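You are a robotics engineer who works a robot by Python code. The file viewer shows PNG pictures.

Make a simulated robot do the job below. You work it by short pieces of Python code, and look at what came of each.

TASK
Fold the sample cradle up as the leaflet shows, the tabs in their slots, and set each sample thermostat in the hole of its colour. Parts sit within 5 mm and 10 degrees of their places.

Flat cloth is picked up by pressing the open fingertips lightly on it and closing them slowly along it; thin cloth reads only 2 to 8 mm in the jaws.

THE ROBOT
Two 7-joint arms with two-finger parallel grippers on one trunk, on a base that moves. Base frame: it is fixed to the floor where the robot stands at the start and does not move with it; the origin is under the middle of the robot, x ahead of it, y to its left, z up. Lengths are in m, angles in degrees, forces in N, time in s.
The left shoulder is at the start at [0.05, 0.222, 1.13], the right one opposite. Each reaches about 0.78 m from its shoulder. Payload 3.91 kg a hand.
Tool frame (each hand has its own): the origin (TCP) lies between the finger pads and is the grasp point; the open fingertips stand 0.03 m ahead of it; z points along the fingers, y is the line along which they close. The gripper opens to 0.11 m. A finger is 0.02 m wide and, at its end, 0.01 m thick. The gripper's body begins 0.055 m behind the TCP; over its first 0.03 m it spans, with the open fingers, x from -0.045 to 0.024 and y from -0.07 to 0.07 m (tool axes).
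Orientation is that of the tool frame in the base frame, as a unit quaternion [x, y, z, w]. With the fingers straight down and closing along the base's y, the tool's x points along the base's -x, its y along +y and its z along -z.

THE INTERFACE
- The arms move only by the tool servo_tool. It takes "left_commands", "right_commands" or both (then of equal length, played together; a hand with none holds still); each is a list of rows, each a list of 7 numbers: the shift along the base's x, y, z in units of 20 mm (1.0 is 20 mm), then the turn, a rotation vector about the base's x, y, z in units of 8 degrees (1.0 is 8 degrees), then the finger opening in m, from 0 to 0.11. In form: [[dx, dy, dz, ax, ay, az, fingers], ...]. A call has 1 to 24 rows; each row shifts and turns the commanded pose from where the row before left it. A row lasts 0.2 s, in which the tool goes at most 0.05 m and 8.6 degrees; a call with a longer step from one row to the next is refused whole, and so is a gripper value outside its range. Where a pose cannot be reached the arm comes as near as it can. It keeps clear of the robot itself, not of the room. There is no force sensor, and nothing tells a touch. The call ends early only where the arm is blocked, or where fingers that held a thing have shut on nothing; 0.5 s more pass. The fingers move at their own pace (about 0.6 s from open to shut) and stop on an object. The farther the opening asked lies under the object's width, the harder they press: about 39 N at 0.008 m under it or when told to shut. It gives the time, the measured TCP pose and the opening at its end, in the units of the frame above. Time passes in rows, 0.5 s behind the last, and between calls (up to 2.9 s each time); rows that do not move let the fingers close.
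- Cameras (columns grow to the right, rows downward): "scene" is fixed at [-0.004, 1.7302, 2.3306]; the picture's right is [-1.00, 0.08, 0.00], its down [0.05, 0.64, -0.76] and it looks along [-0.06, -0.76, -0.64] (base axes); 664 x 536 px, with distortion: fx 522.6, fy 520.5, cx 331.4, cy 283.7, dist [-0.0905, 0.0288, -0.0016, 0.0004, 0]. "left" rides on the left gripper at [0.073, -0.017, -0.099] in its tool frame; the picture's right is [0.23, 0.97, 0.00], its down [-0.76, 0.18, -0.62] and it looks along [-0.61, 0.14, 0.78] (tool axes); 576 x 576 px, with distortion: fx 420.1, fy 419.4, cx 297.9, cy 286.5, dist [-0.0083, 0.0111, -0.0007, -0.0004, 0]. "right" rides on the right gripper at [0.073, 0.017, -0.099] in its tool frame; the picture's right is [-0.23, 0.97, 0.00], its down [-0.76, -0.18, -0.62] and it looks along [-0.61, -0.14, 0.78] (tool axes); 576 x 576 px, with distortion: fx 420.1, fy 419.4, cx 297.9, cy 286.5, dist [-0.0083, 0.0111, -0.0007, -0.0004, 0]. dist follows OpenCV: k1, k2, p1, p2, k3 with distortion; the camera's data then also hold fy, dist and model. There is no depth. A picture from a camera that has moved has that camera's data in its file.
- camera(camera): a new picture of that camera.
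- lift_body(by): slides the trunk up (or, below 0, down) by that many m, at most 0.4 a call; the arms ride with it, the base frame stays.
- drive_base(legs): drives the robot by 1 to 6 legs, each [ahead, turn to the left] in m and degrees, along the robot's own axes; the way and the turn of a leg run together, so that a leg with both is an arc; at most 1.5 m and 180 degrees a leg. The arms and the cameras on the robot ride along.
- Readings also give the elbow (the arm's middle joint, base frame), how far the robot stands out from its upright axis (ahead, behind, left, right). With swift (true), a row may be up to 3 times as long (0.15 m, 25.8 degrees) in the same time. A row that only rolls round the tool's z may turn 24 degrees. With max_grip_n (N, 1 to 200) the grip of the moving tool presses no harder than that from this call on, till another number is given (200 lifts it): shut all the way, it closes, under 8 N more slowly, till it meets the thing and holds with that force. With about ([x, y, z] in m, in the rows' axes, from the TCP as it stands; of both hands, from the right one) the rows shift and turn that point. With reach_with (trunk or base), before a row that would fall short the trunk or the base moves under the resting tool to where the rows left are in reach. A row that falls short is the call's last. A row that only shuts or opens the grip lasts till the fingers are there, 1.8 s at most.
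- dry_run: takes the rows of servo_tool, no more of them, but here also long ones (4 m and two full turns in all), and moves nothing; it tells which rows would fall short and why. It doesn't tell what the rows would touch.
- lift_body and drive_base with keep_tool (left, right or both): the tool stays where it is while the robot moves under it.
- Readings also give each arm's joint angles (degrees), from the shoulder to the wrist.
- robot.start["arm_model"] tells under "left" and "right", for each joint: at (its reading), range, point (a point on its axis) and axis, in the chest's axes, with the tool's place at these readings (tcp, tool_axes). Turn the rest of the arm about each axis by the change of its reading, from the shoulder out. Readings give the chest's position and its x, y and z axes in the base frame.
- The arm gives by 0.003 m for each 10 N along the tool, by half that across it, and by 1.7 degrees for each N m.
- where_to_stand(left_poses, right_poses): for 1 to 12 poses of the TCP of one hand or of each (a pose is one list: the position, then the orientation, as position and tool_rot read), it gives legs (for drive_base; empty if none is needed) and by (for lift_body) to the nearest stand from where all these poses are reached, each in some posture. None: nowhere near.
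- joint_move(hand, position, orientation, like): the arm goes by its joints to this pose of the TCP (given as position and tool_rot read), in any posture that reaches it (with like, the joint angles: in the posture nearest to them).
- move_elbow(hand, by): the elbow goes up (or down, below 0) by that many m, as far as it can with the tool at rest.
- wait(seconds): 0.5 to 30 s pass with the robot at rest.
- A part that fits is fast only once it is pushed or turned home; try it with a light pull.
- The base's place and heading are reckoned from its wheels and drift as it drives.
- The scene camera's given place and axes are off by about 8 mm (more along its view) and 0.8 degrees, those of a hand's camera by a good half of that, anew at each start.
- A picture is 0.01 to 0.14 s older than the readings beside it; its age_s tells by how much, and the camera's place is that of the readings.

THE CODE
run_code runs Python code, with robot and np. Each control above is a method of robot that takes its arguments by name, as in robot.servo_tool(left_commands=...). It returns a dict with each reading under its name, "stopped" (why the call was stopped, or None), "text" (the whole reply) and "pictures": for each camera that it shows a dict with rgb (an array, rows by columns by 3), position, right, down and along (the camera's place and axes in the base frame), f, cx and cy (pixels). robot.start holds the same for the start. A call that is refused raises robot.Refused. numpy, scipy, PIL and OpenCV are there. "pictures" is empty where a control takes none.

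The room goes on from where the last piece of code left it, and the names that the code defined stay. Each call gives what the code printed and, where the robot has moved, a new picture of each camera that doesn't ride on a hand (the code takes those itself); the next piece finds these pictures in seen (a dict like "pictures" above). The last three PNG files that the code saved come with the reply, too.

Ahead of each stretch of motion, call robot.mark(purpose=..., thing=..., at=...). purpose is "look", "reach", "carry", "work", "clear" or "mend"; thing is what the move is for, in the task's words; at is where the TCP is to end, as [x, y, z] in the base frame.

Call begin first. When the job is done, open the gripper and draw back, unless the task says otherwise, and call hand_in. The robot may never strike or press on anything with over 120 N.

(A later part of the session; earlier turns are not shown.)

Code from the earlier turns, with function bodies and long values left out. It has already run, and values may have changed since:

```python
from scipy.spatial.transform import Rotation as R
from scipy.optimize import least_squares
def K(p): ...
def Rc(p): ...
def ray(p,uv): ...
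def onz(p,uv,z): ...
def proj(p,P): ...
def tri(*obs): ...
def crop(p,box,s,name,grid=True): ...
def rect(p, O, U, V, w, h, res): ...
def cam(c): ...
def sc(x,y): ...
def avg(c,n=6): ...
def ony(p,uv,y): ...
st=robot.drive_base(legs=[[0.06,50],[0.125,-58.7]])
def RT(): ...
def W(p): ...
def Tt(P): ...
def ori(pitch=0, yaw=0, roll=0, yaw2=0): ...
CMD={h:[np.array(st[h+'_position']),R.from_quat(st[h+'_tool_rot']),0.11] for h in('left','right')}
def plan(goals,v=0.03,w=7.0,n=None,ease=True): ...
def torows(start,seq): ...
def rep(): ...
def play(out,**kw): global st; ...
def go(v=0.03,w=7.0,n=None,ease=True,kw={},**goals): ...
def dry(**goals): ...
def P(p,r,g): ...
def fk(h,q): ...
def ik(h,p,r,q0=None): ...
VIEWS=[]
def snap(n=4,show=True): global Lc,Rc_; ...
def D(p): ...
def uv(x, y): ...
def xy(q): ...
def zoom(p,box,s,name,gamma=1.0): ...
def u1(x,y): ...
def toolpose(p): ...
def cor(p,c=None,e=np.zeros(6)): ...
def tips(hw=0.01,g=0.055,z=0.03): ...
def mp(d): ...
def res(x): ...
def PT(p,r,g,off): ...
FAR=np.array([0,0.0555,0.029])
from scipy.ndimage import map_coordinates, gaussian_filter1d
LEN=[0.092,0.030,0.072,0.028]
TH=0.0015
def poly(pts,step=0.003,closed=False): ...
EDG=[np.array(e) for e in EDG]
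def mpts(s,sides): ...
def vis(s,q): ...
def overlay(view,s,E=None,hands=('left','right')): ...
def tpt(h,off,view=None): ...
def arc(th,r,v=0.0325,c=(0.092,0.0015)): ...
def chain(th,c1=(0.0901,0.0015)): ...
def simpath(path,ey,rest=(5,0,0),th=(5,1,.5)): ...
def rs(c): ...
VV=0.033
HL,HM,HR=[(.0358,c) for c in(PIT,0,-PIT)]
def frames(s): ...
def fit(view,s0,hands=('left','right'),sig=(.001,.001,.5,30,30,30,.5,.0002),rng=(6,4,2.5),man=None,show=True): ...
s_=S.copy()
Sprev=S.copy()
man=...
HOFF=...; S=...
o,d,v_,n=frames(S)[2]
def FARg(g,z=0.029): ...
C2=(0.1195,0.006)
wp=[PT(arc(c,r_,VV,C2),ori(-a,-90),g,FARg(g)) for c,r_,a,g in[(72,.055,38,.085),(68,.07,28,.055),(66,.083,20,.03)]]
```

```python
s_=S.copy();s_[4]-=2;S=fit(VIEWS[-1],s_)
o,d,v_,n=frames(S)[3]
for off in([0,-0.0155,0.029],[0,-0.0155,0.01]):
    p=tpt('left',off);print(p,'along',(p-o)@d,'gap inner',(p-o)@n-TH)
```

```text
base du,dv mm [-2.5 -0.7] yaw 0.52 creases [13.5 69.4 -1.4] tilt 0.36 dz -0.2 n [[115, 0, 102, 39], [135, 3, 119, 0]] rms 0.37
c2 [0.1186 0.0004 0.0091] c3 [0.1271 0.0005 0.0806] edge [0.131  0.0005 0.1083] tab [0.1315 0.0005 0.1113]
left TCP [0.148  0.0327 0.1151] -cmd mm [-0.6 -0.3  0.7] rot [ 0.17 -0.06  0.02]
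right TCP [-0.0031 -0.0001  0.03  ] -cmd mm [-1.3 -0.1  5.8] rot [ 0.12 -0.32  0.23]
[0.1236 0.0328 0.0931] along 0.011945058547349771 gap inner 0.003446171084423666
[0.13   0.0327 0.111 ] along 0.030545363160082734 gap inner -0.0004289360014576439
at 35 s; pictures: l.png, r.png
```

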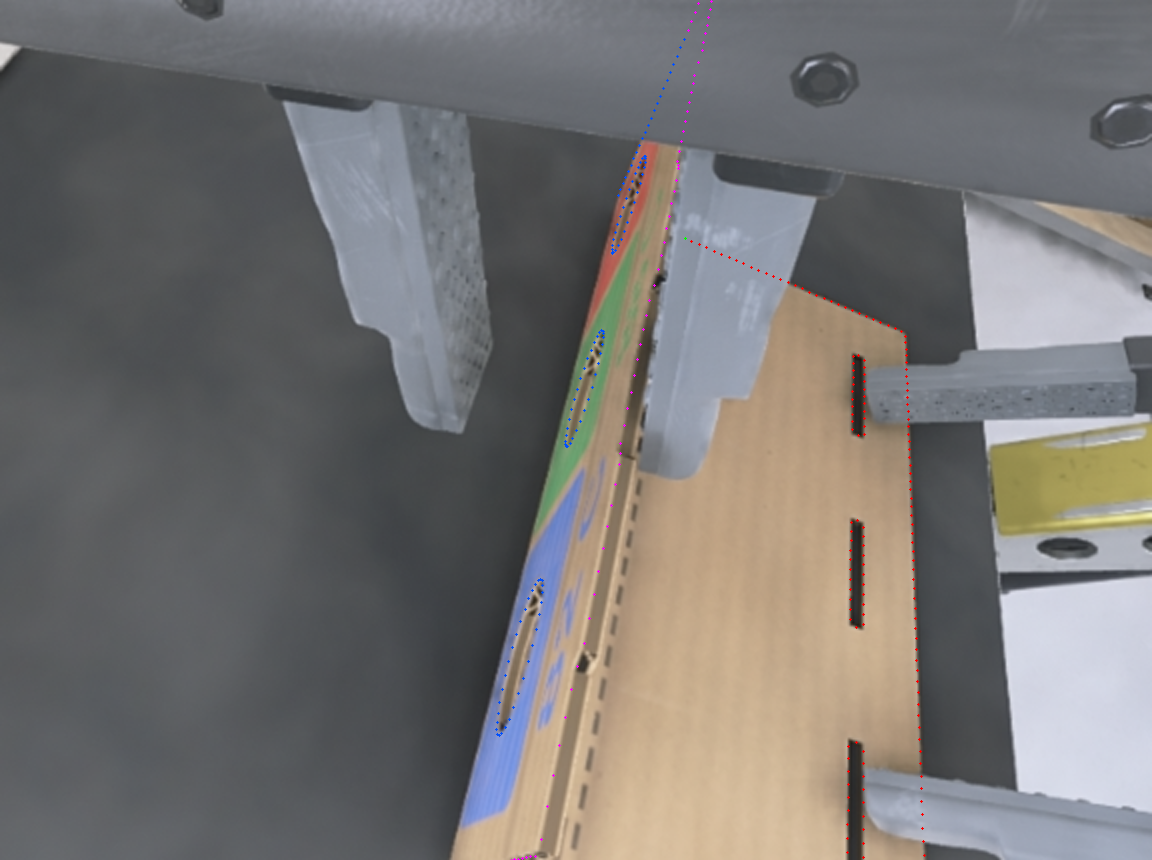

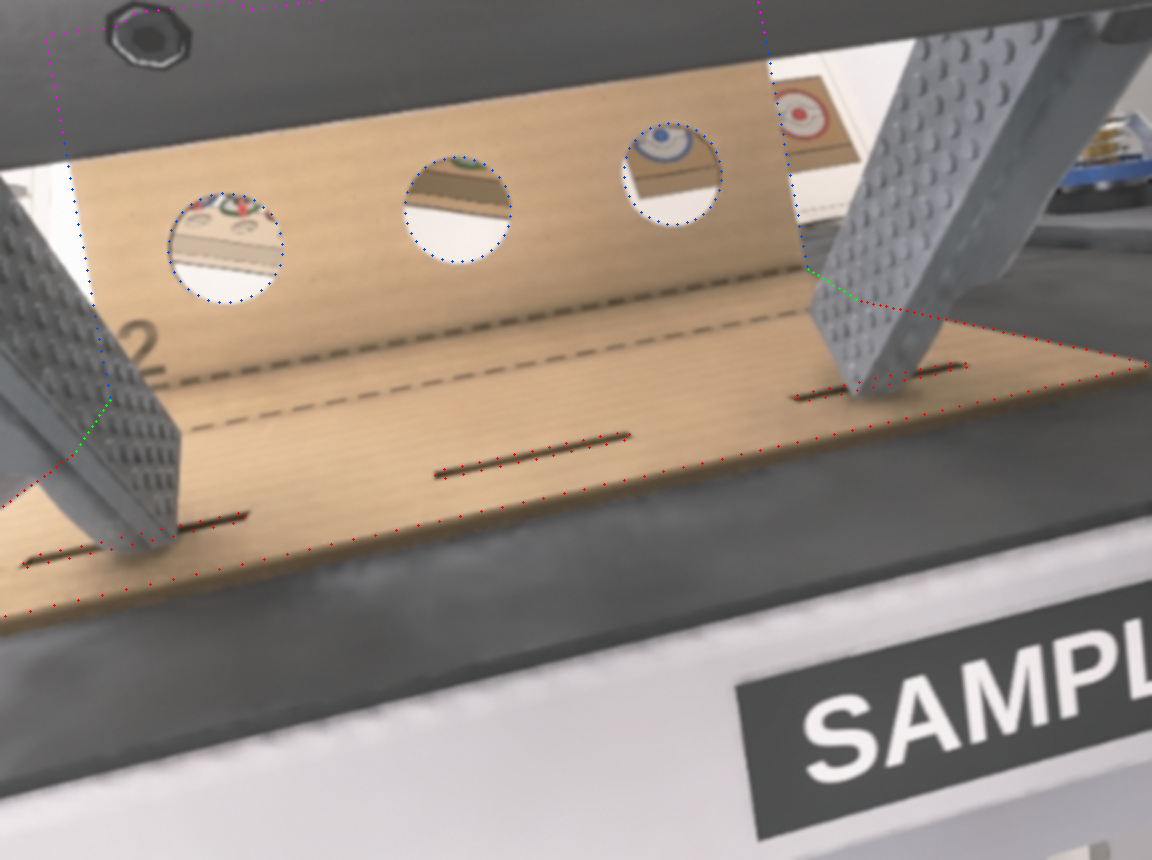

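```python
def pinch(t1,t2,t3,g,along=0.008,off=np.array([0.0006,0,-0.0007])):
    s=S.copy();s[3:6]=t1,t2,t3;o,d,v_,n=frames(s)[3]
    return PT(o+along*d+0.0325*v_+off,ori(t1+t2+t3+s[6]-90,-90,yaw2=0.5),g,[0,0,0.029])
a=pinch(*S[3:6],0.02);b=pinch(*S[3:6],0.0)
ts=np.array([.04,.12,.22,.33,.44,.55,.66,.77,.88,.96,1])
wr=[pinch(*(S[3:6]+t*(np.array([9,50,76])-S[3:6])),0.0) for t in ts]
dry(left=[a]+wr[1::3])
robot.mark(purpose='reach',thing='sample cradle, tab wall',at=a[0].tolist())
play(dict(left=plan(dict(left=[a]),n=3)['left']+[b]),max_grip_n=30)
if st['left_grip_width']<0.006:
    robot.mark(purpose='work',thing='sample cradle, crease 3',at=wr[-1][0].tolist())
    play(dict(left=wr))
snap();s_=S.copy();s_[3:6]=9,50,76;S=fit(VIEWS[-1],s_)
```

```text
every row is in reach
left T [0.1325 0.0318 0.1173] err mm [-0.1 -1.2  0.8] rot [ 0.14 -0.11 -0.03] grip 0.0019 [102.3, 25.1, -113.4, 84.6, 110.1, -78.4, -36.7]
right T [-0.0025  0.0001  0.0291] err mm [-0.7  0.1  4.9] rot [-0.01 -0.42  0.27] grip 0.1099 [86.9, -15.3, -121.9, 107.0, -137.9, 92.4, -44.6]
t 37.1 stopped None chest [0.1635, 0.0677, 1.1314]
left T [0.1293 0.0327 0.094 ] err mm [-0.5 -0.3 -0. ] rot [ 0.08  0.08 -0.05] grip 0.0019 [103.5, 30.7, -127.0, 122.5, 33.9, -68.1, 23.1]
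right T [-0.0004 -0.0004  0.0296] err mm [ 1.4 -0.4  5.4] rot [-0.01 -0.67  0.01] grip 0.1099 [86.9, -15.2, -121.9, 106.8, -138.0, 92.5, -44.6]
t 39.7 stopped None chest [0.1642, 0.0688, 1.1308]
base du,dv mm [-2.1 -1. ] yaw 0.47 creases [ 7.8 51.7 74.4] tilt 0.44 dz -0.2 n [[0, 0, 76, 24], [138, 3, 124, 4]] rms 0.39
c2 [ 0.1196 -0.      0.0063] c3 [0.1556 0.0003 0.0686] edge [0.1361 0.0001 0.0887] tab [0.134  0.0001 0.0908]
left TCP [0.1284 0.0322 0.0948] -cmd mm [-1.3 -0.8  0.8] rot [ 0.06  0.1  -0.  ]
right TCP [-0.0017 -0.0007  0.0299] -cmd mm [ 0.1 -0.7  5.7] rot [ 0.13 -0.71 -0.04]
at 40 s; pictures: scene, l.png, r.png
```

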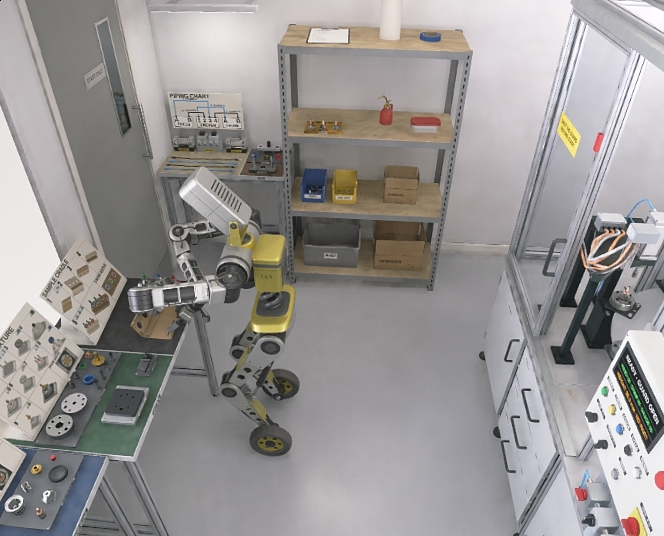

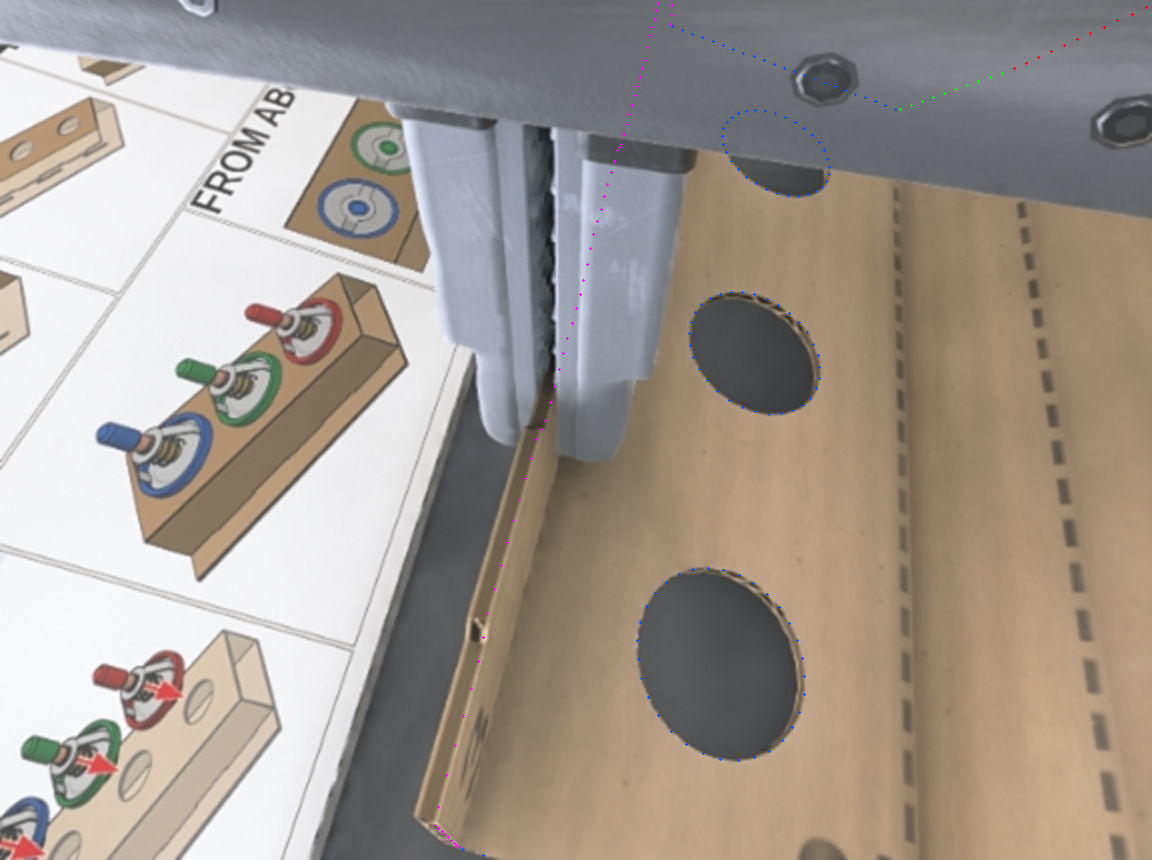

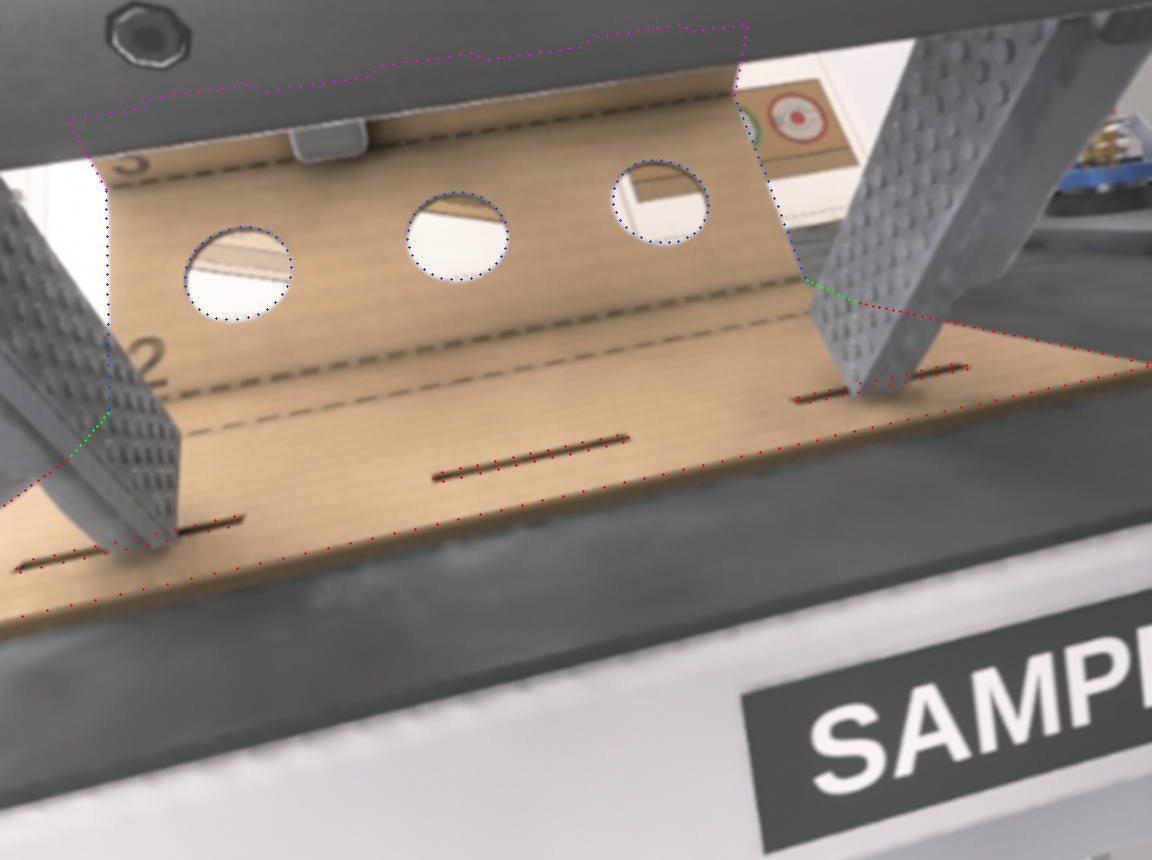

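```python
r45=ori(44,-90,yaw2=0.5)
wp=[PT([0.1335,0.033,0.0955],r45,0.022,FARg(0.022,0.010)),PT([0.1255,0.033,0.108],r45,0.026,FARg(0.026,0.021))]
robot.mark(purpose='work',thing='sample cradle, crease 3',at=wp[-1][0].tolist())
go(left=wp,n=4);snap();
```

```text
left T [0.1015 0.0328 0.1143] err mm [0.3 0.  0.6] rot [-0.06  0.14  0.03] grip 0.0258 [106.4, 32.5, -125.3, 129.0, 37.5, -71.7, 23.2]
right T [-0.0003 -0.0003  0.0296] err mm [ 1.5 -0.3  5.4] rot [-0.01 -0.67  0.01] grip 0.1099 [86.9, -15.3, -121.9, 106.8, -138.0, 92.6, -44.6]
t 40.9 stopped None chest [0.1643, 0.0687, 1.1308]
at 41 s; pictures: scene, l.png, r.png
```

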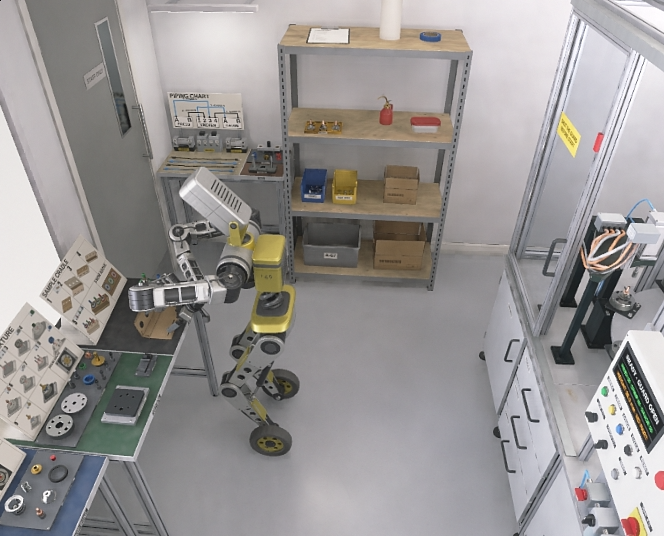

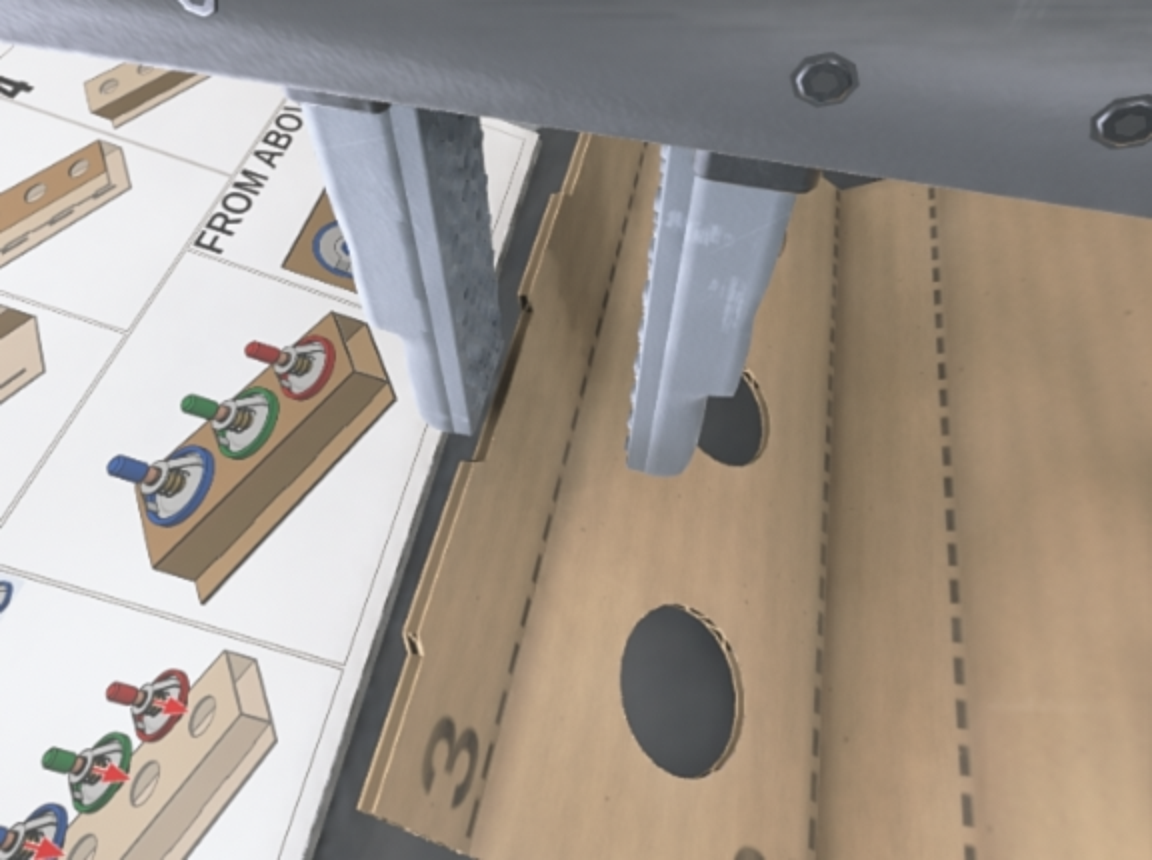

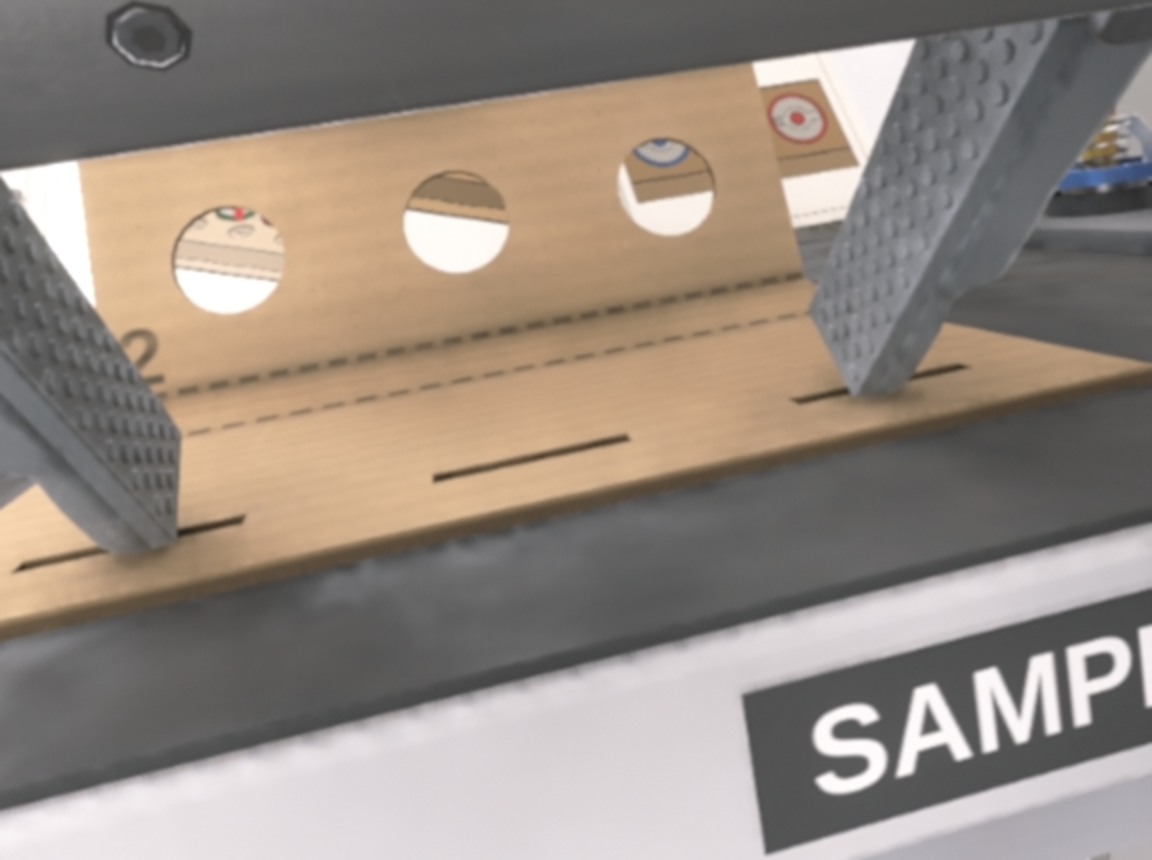

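```python
s_=S.copy();s_[3:6]=11,64,35
S=fit(VIEWS[-1],s_,rng=(3,2.5),man=[('left',3,(.028,.1,-1),(357,806)),('left',3,(.028,.1,1),(371,813)),('left',2,(*HL,1),(681,690)),('right',2,(*HM,1),(456,221)),('right',2,(*HL,1),(228,259)),('right',2,(*HR,1),(666,186))])
o,d,v_,n=frames(S)[3];p=tpt('left',FARg(0.026));print(p,'along',(p-o)@d,'gap outer',-(p-o)@n-TH)
def intool(h,p,view=None):
    tp,Rt=(view or VIEWS[-1])[h]['Tfit'];return Rt.inv().apply(W(p)-tp)
print(intool('left',o+.028*d+.033*v_-TH*n))
```

```text
base du,dv mm [-2.  -0.9] yaw 0.49 creases [10.1 65.4 34.5] tilt 0.49 dz -0.2 n [[0, 6, 54, 50], [139, 3, 119, 0]] rms 0.41
c2 [0.1194 0.0001 0.0077] c3 [0.1368 0.0003 0.0775] edge [0.127  0.0002 0.1038] tab [0.1259 0.0002 0.1066]
left TCP [0.1013 0.0324 0.1142] -cmd mm [ 0.1 -0.4  0.5] rot [-0.13  0.13 -0.1 ]
right TCP [-0.0016 -0.0006  0.03  ] -cmd mm [ 0.2 -0.6  5.7] rot [ 0.12 -0.72 -0.02]
[0.1311 0.0326 0.1027] along 0.025419852161865885 gap outer 0.0022260266594303275
[0.0007 0.0125 0.0257]
at 41 s; pictures: l.png, r.png
```

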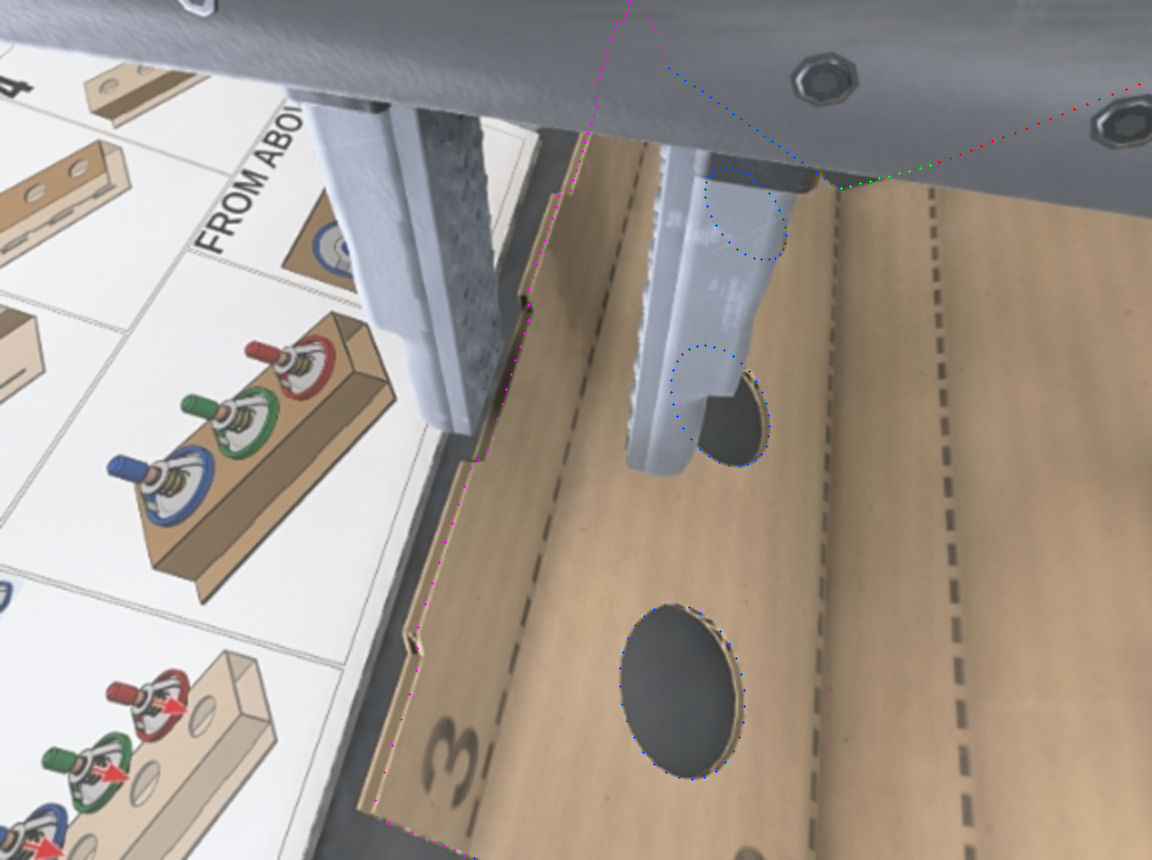

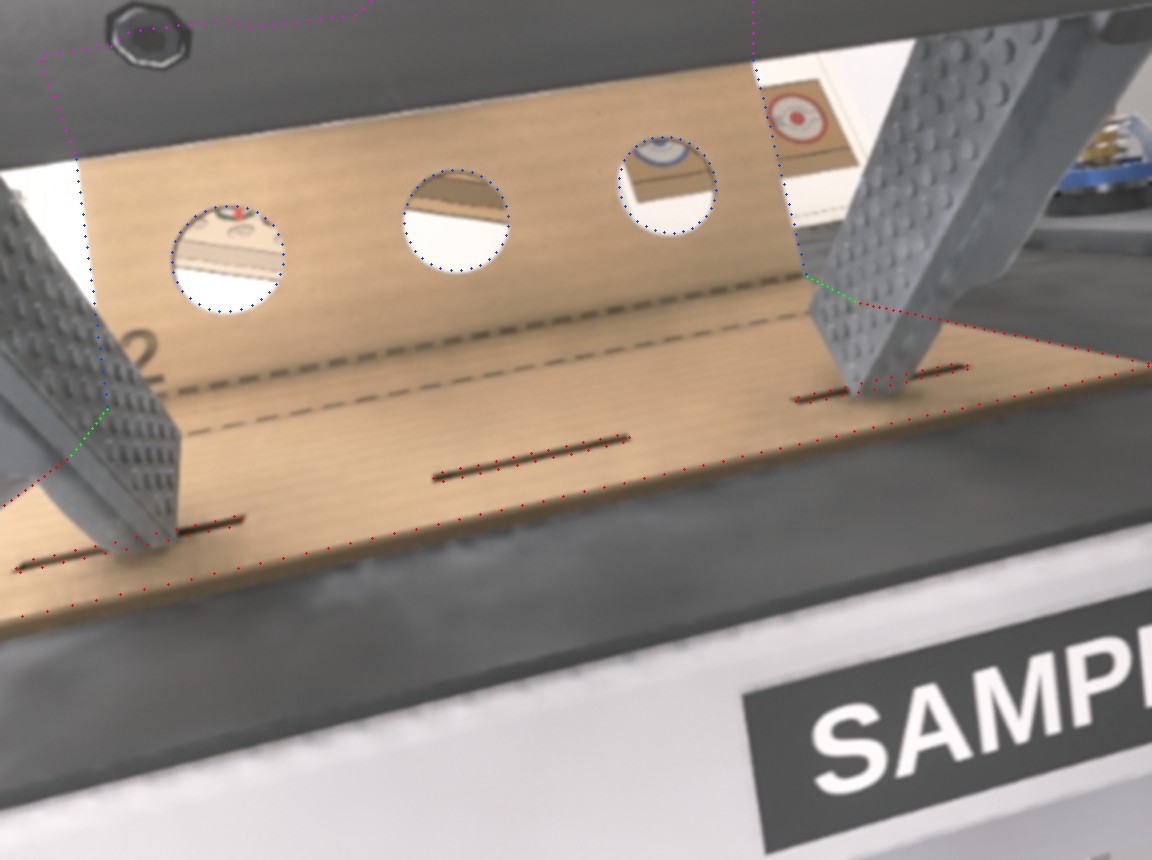

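```python
def onpanel(k,t,along,side=-1,v=0.033):
    s=S.copy();s[3:6]=t;o,d,v_,n=frames(s)[k];return o+along*d+v*v_+side*TH*n
wp=[PT(onpanel(3,t,al)+[0,0,-0.0005],ori(a,-90,yaw2=0.5),0.026,FARg(0.026)) for t,al,a in[((10,68,42),.0235,39),((9,70,55),.023,36),((7,70,72),.023,32),((5,69,90),.023,29),((4,67,108),.023,27),((3,66,122),.023,27),((2,65,134),.023,27)]]
robot.mark(purpose='work',thing='sample cradle, crease 3',at=wp[-1][0].tolist())
go(left=wp,v=0.007);snap()
s_=S.copy();s_[3:6]=2,65,134;S=fit(VIEWS[-1],s_,rng=(8,6,4,2.5))
```

```text
left T [0.1016 0.032  0.0823] err mm [ 1.6 -0.9  0.1] rot [-0.01  0.11  0.01] grip 0.0258 [106.0, 31.6, -124.4, 119.6, 58.8, -61.6, 8.8]
right T [-0.0004 -0.0003  0.0296] err mm [ 1.4 -0.3  5.4] rot [-0.01 -0.67  0.01] grip 0.1099 [86.9, -15.3, -121.9, 106.8, -138.0, 92.6, -44.6]
t 43.0 stopped None chest [0.1643, 0.0688, 1.1305]
base du,dv mm [-2.5 -1.2] yaw 0.37 creases [  8.   73.4 143.9] tilt 0.44 dz -0.2 n [[4, 0, 25, 7], [140, 2, 29, 16]] rms 0.54
c2 [ 0.1192 -0.0004  0.0065] c3 [ 0.1294 -0.0004  0.0777] edge [ 0.1099 -0.0005  0.0577] tab [ 0.1078 -0.0005  0.0555]
left TCP [0.1    0.0321 0.0833] -cmd mm [-0.  -0.9  1.2] rot [ 0.03 -0.14 -0.09]
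right TCP [-0.0018 -0.0007  0.0299] -cmd mm [-0.  -0.7  5.7] rot [ 0.12 -0.72  0.02]
at 43 s; pictures: scene, l.png, r.png
```

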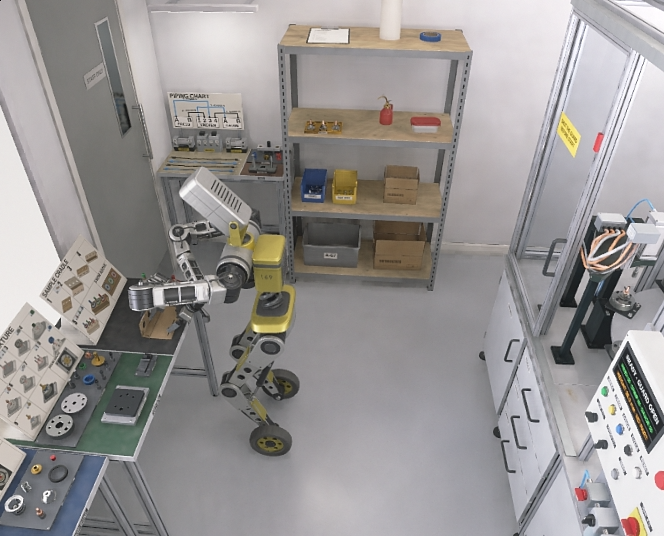

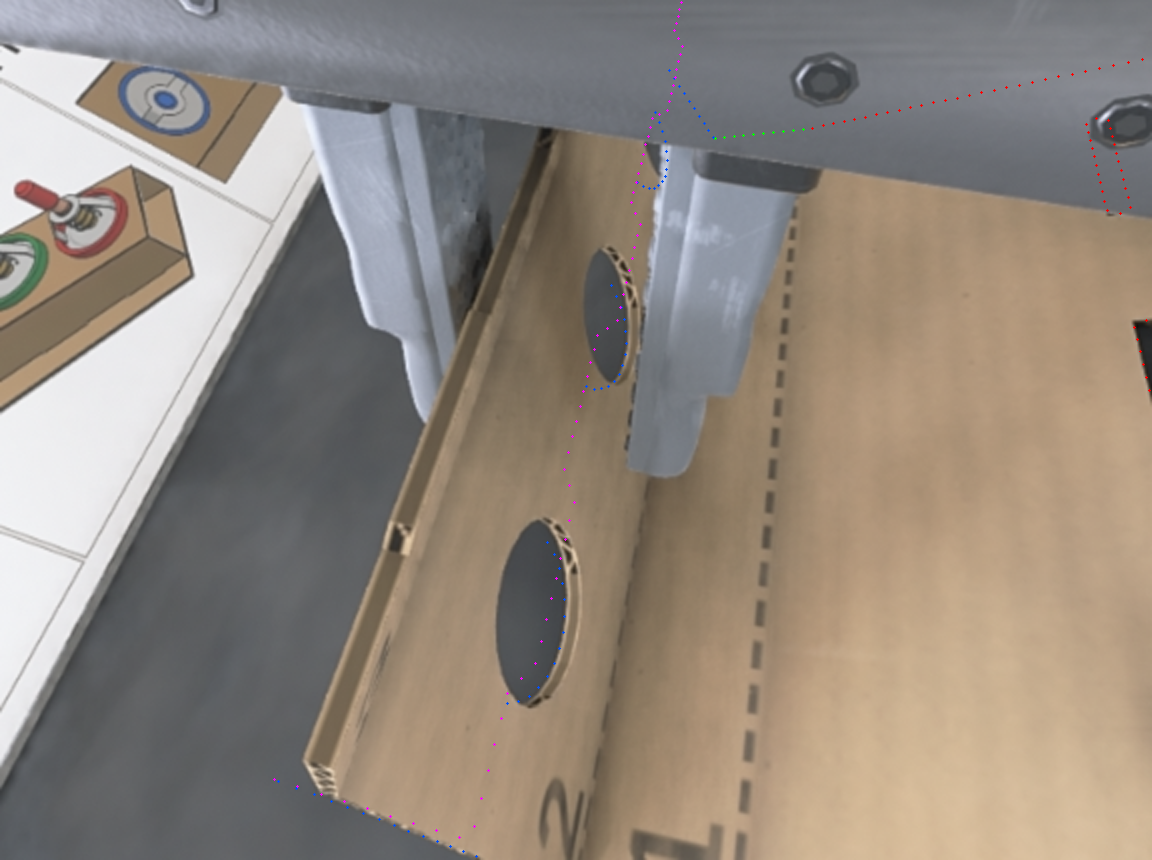

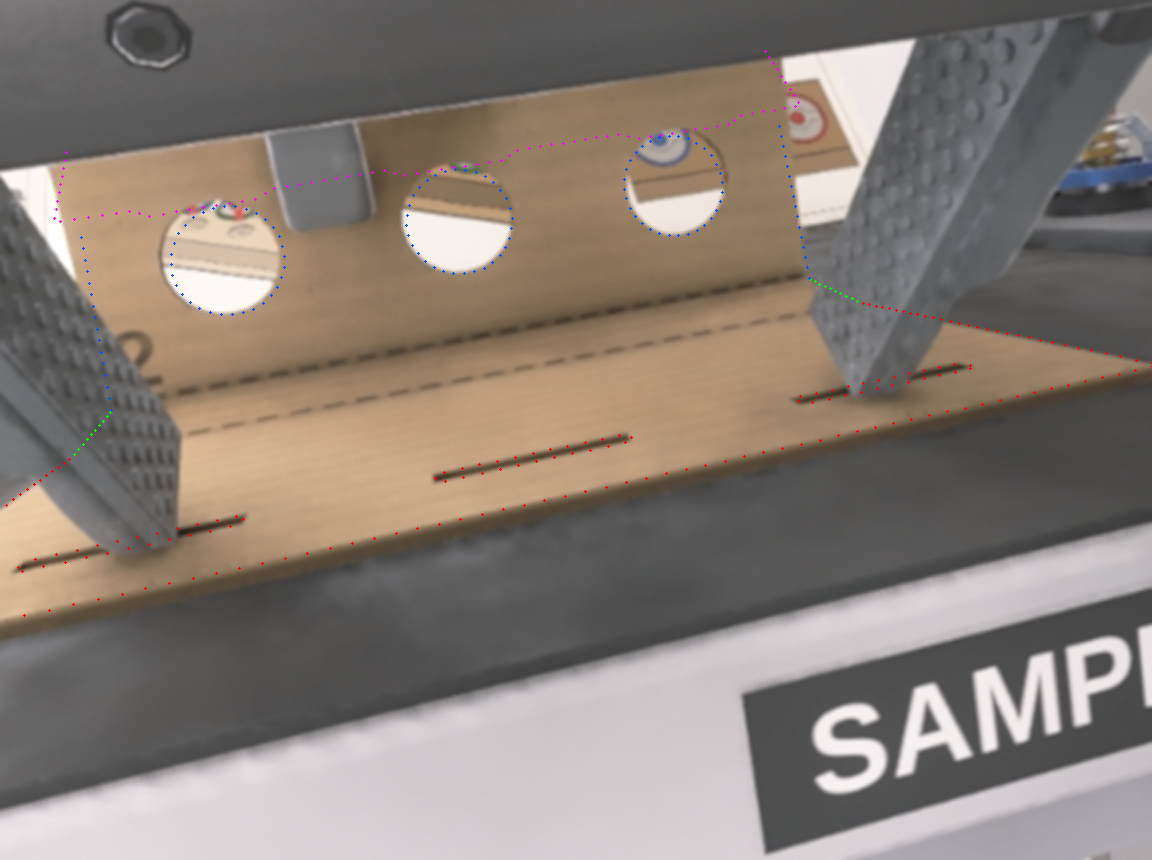

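```python
s_=S.copy();s_[3:6]=9,85,36
S=fit(VIEWS[-1],s_,rng=(3,2.5),show=False,man=[('left',3,(.028,.1,-1),(303,762)),('left',3,(.028,.1,1),(326,765)),('left',2,(*HL,1),(538,612)),('right',2,(*HM,1),(458,217)),('right',2,(*HL,1),(220,257)),('right',2,(*HR,1),(676,181))])
o,d,v_,n=frames(S)[2];p=tpt('left',FARg(0.026));print(p,'along',(p-o)@d,'gap outer',-(p-o)@n-TH)
END=np.array([0,0.003,0.029])
wp=[PT([0.141,0.033,0.072],ori(22,-90,yaw2=0.5),0.034,FARg(0.034)),PT([0.138,0.033,0.10],ori(16,-90,yaw2=0.5),0.034,FARg(0.034)),PT([0.124,0.033,0.116],ori(10,-90,yaw2=0.5),0.03,END),PT([0.121,0.033,0.114],ori(8,-90,yaw2=0.5),0.0,END)]
robot.mark(purpose='mend',thing='sample cradle, tab wall',at=wp[-1][0].tolist())
go(left=wp,v=0.016);snap()
s_=S.copy();s_[3:6]=10,69,38;S=fit(VIEWS[-1],s_,rng=(10,6,4,2.5))
```

```text
base du,dv mm [-2.3 -1. ] yaw 0.44 creases [10.4 82.7 33.5] tilt 0.61 dz -0.1 n [[4, 0, 73, 36], [137, 3, 73, 0]] rms 0.49
c2 [ 0.1191 -0.      0.0081] c3 [ 0.1144 -0.      0.0799] edge [ 0.0975 -0.0002  0.1022] tab [ 0.0957 -0.0002  0.1046]
left TCP [0.0998 0.0316 0.0823] -cmd mm [-0.3 -1.3  0.2] rot [-0.06 -0.14 -0.01]
right TCP [-0.002  -0.0006  0.0301] -cmd mm [-0.2 -0.6  5.8] rot [ 0.11 -0.74 -0.06]
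[0.125  0.0318 0.0627] along 0.05406222686139562 gap outer 0.008166677201431567
left T [0.115  0.0323 0.1433] err mm [ 1.1 -0.6  1. ] rot [ 0.17  0.13 -0.01] grip 0.0031 [111.5, 31.0, -116.7, 104.5, 96.9, -68.4, -21.0]
right T [-0.0004 -0.0003  0.0296] err mm [ 1.4 -0.3  5.4] rot [-0.01 -0.67  0.01] grip 0.1099 [86.9, -15.3, -121.9, 106.8, -138.0, 92.6, -44.6]
t 44.9 stopped None chest [0.1643, 0.0688, 1.1306]
base du,dv mm [-1.9 -1. ] yaw 0.50 creases [11.1 69.3 36.6] tilt 0.37 dz -0.0 n [[110, 9, 45, 31], [138, 3, 122, 0]] rms 0.38
c2 [0.1194 0.     0.008 ] c3 [0.131  0.0001 0.0791] edge [0.1181 0.     0.104 ] tab [0.1167 0.     0.1067]
left TCP [0.1143 0.0329 0.1429] -cmd mm [ 0.3 -0.1  0.6] rot [ 0.13  0.02 -0.08]
right TCP [-0.0015 -0.0006  0.03  ] -cmd mm [ 0.3 -0.6  5.8] rot [ 0.12 -0.68 -0.04]
at 45 s; pictures: scene, l.png, r.png
```

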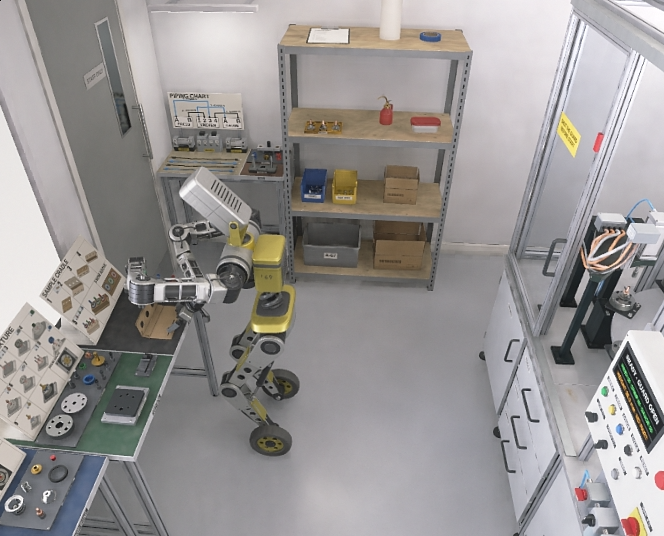

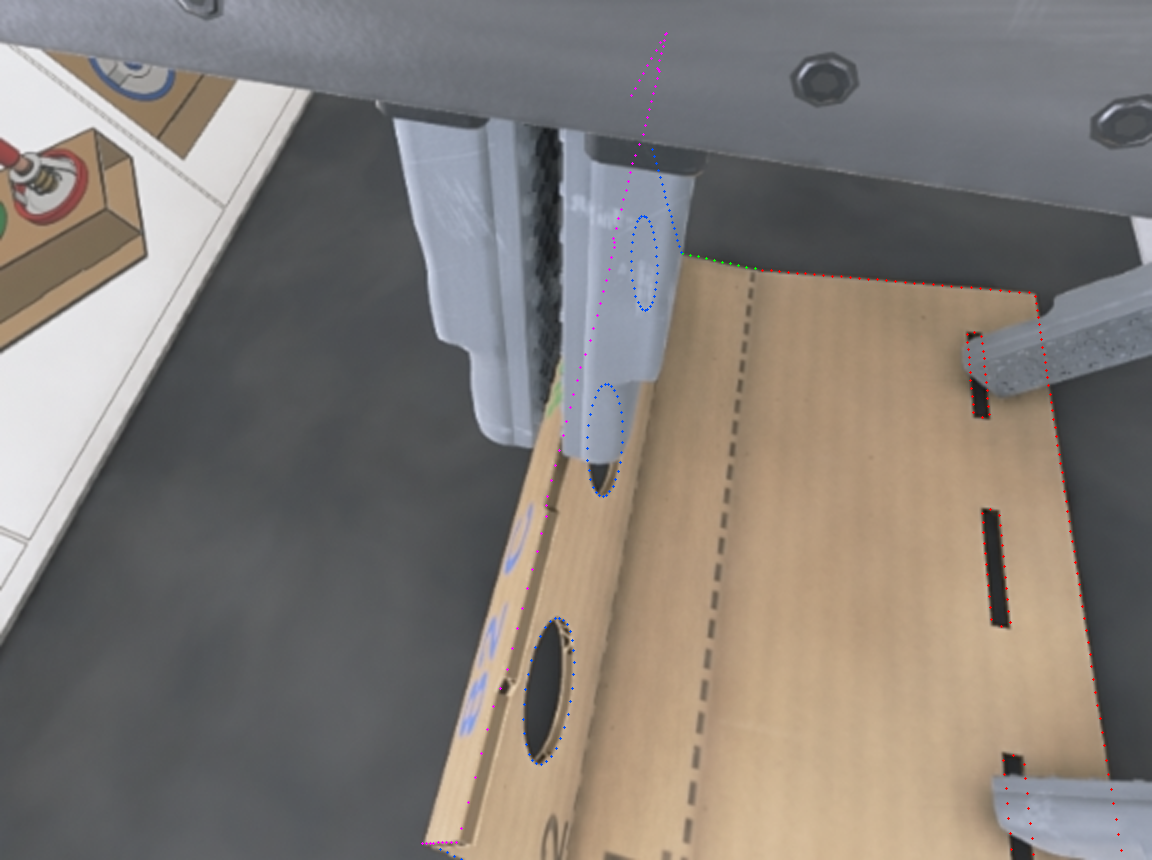

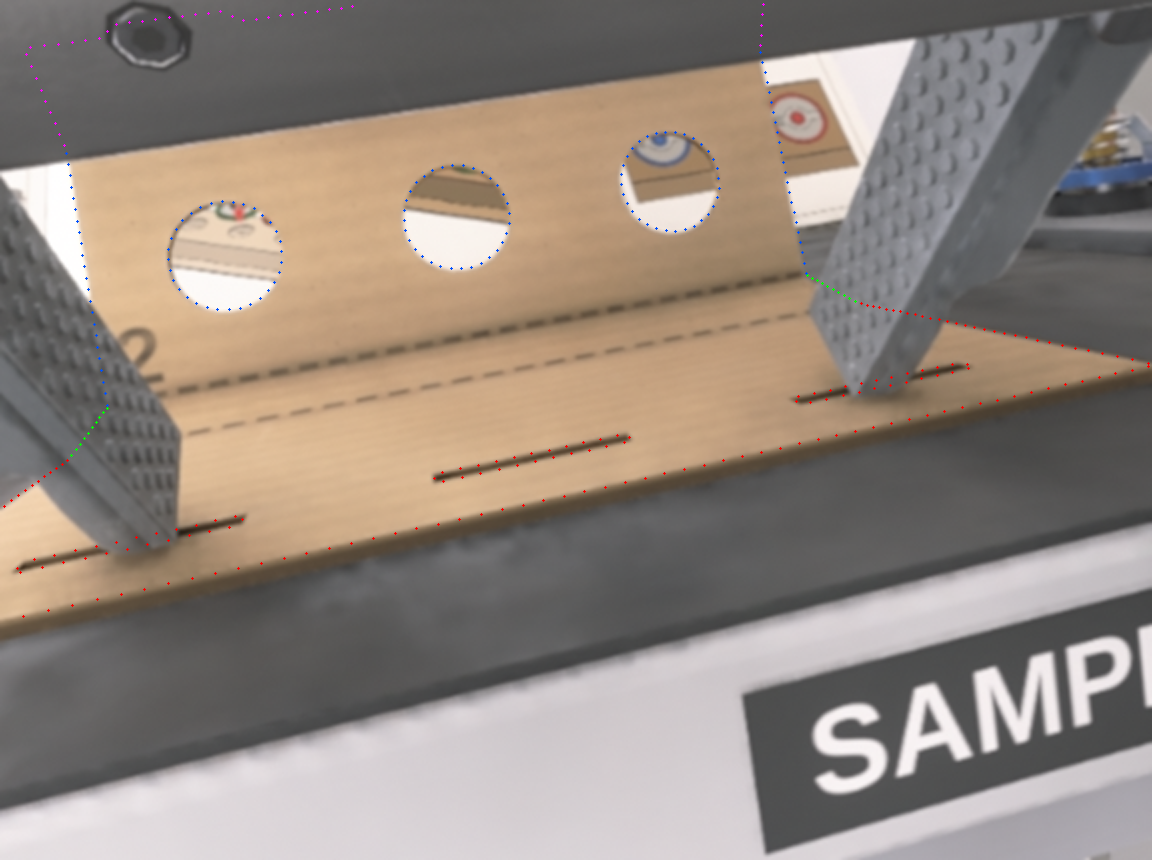

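```python
END=np.array([0,0.003,0.029])
wp=[PT(onpanel(3,t,.028)+[0,0,-0.0007],ori(a,-90,yaw2=0.5),0.0,END) for t,a in[((11.1,69.3,36.6),8),((10,70,48),8),((9,70,62),8),((8,70,80),9),((7,70,98),11),((6,69,116),15),((5,68,132),19)]]
robot.mark(purpose='work',thing='sample cradle, crease 3',at=wp[-1][0].tolist())
go(left=wp,v=0.007);snap()
s_=S.copy();s_[3:6]=5,68,132;S=fit(VIEWS[-1],s_,rng=(8,6,4,2.5))
```

```text
left T [0.1029 0.032  0.0919] err mm [ 0.9 -0.8  2.9] rot [ 0.09 -0.42  0.14] grip 0.0 [108.7, 31.0, -123.5, 115.1, 73.6, -60.0, -1.6]
right T [-0.0007 -0.0003  0.0296] err mm [ 1.1 -0.3  5.4] rot [-0.01 -0.67  0.01] grip 0.1099 [87.0, -15.2, -121.7, 106.9, -137.9, 92.6, -44.6]
t 47.4 stopped None chest [0.1634, 0.0674, 1.1294]
base du,dv mm [-2.6 -1.3] yaw 0.49 creases [ -0.1  71.7 121. ] tilt 0.34 dz -0.0 n [[38, 10, 27, 27], [137, 1, 92, 72]] rms 0.37
c2 [ 0.1194 -0.0002  0.0022] c3 [ 0.1417 -0.      0.0706] edge [ 0.1144 -0.0003  0.0644] tab [ 0.1115 -0.0003  0.0637]
left TCP [0.1011 0.0317 0.092 ] -cmd mm [-0.9 -1.2  3. ] rot [ 0.01 -0.4   0.04]
right TCP [-0.0023 -0.0007  0.03  ] -cmd mm [-0.5 -0.7  5.8] rot [ 0.1  -0.74 -0.07]
at 47 s; pictures: scene, l.png, r.png
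```

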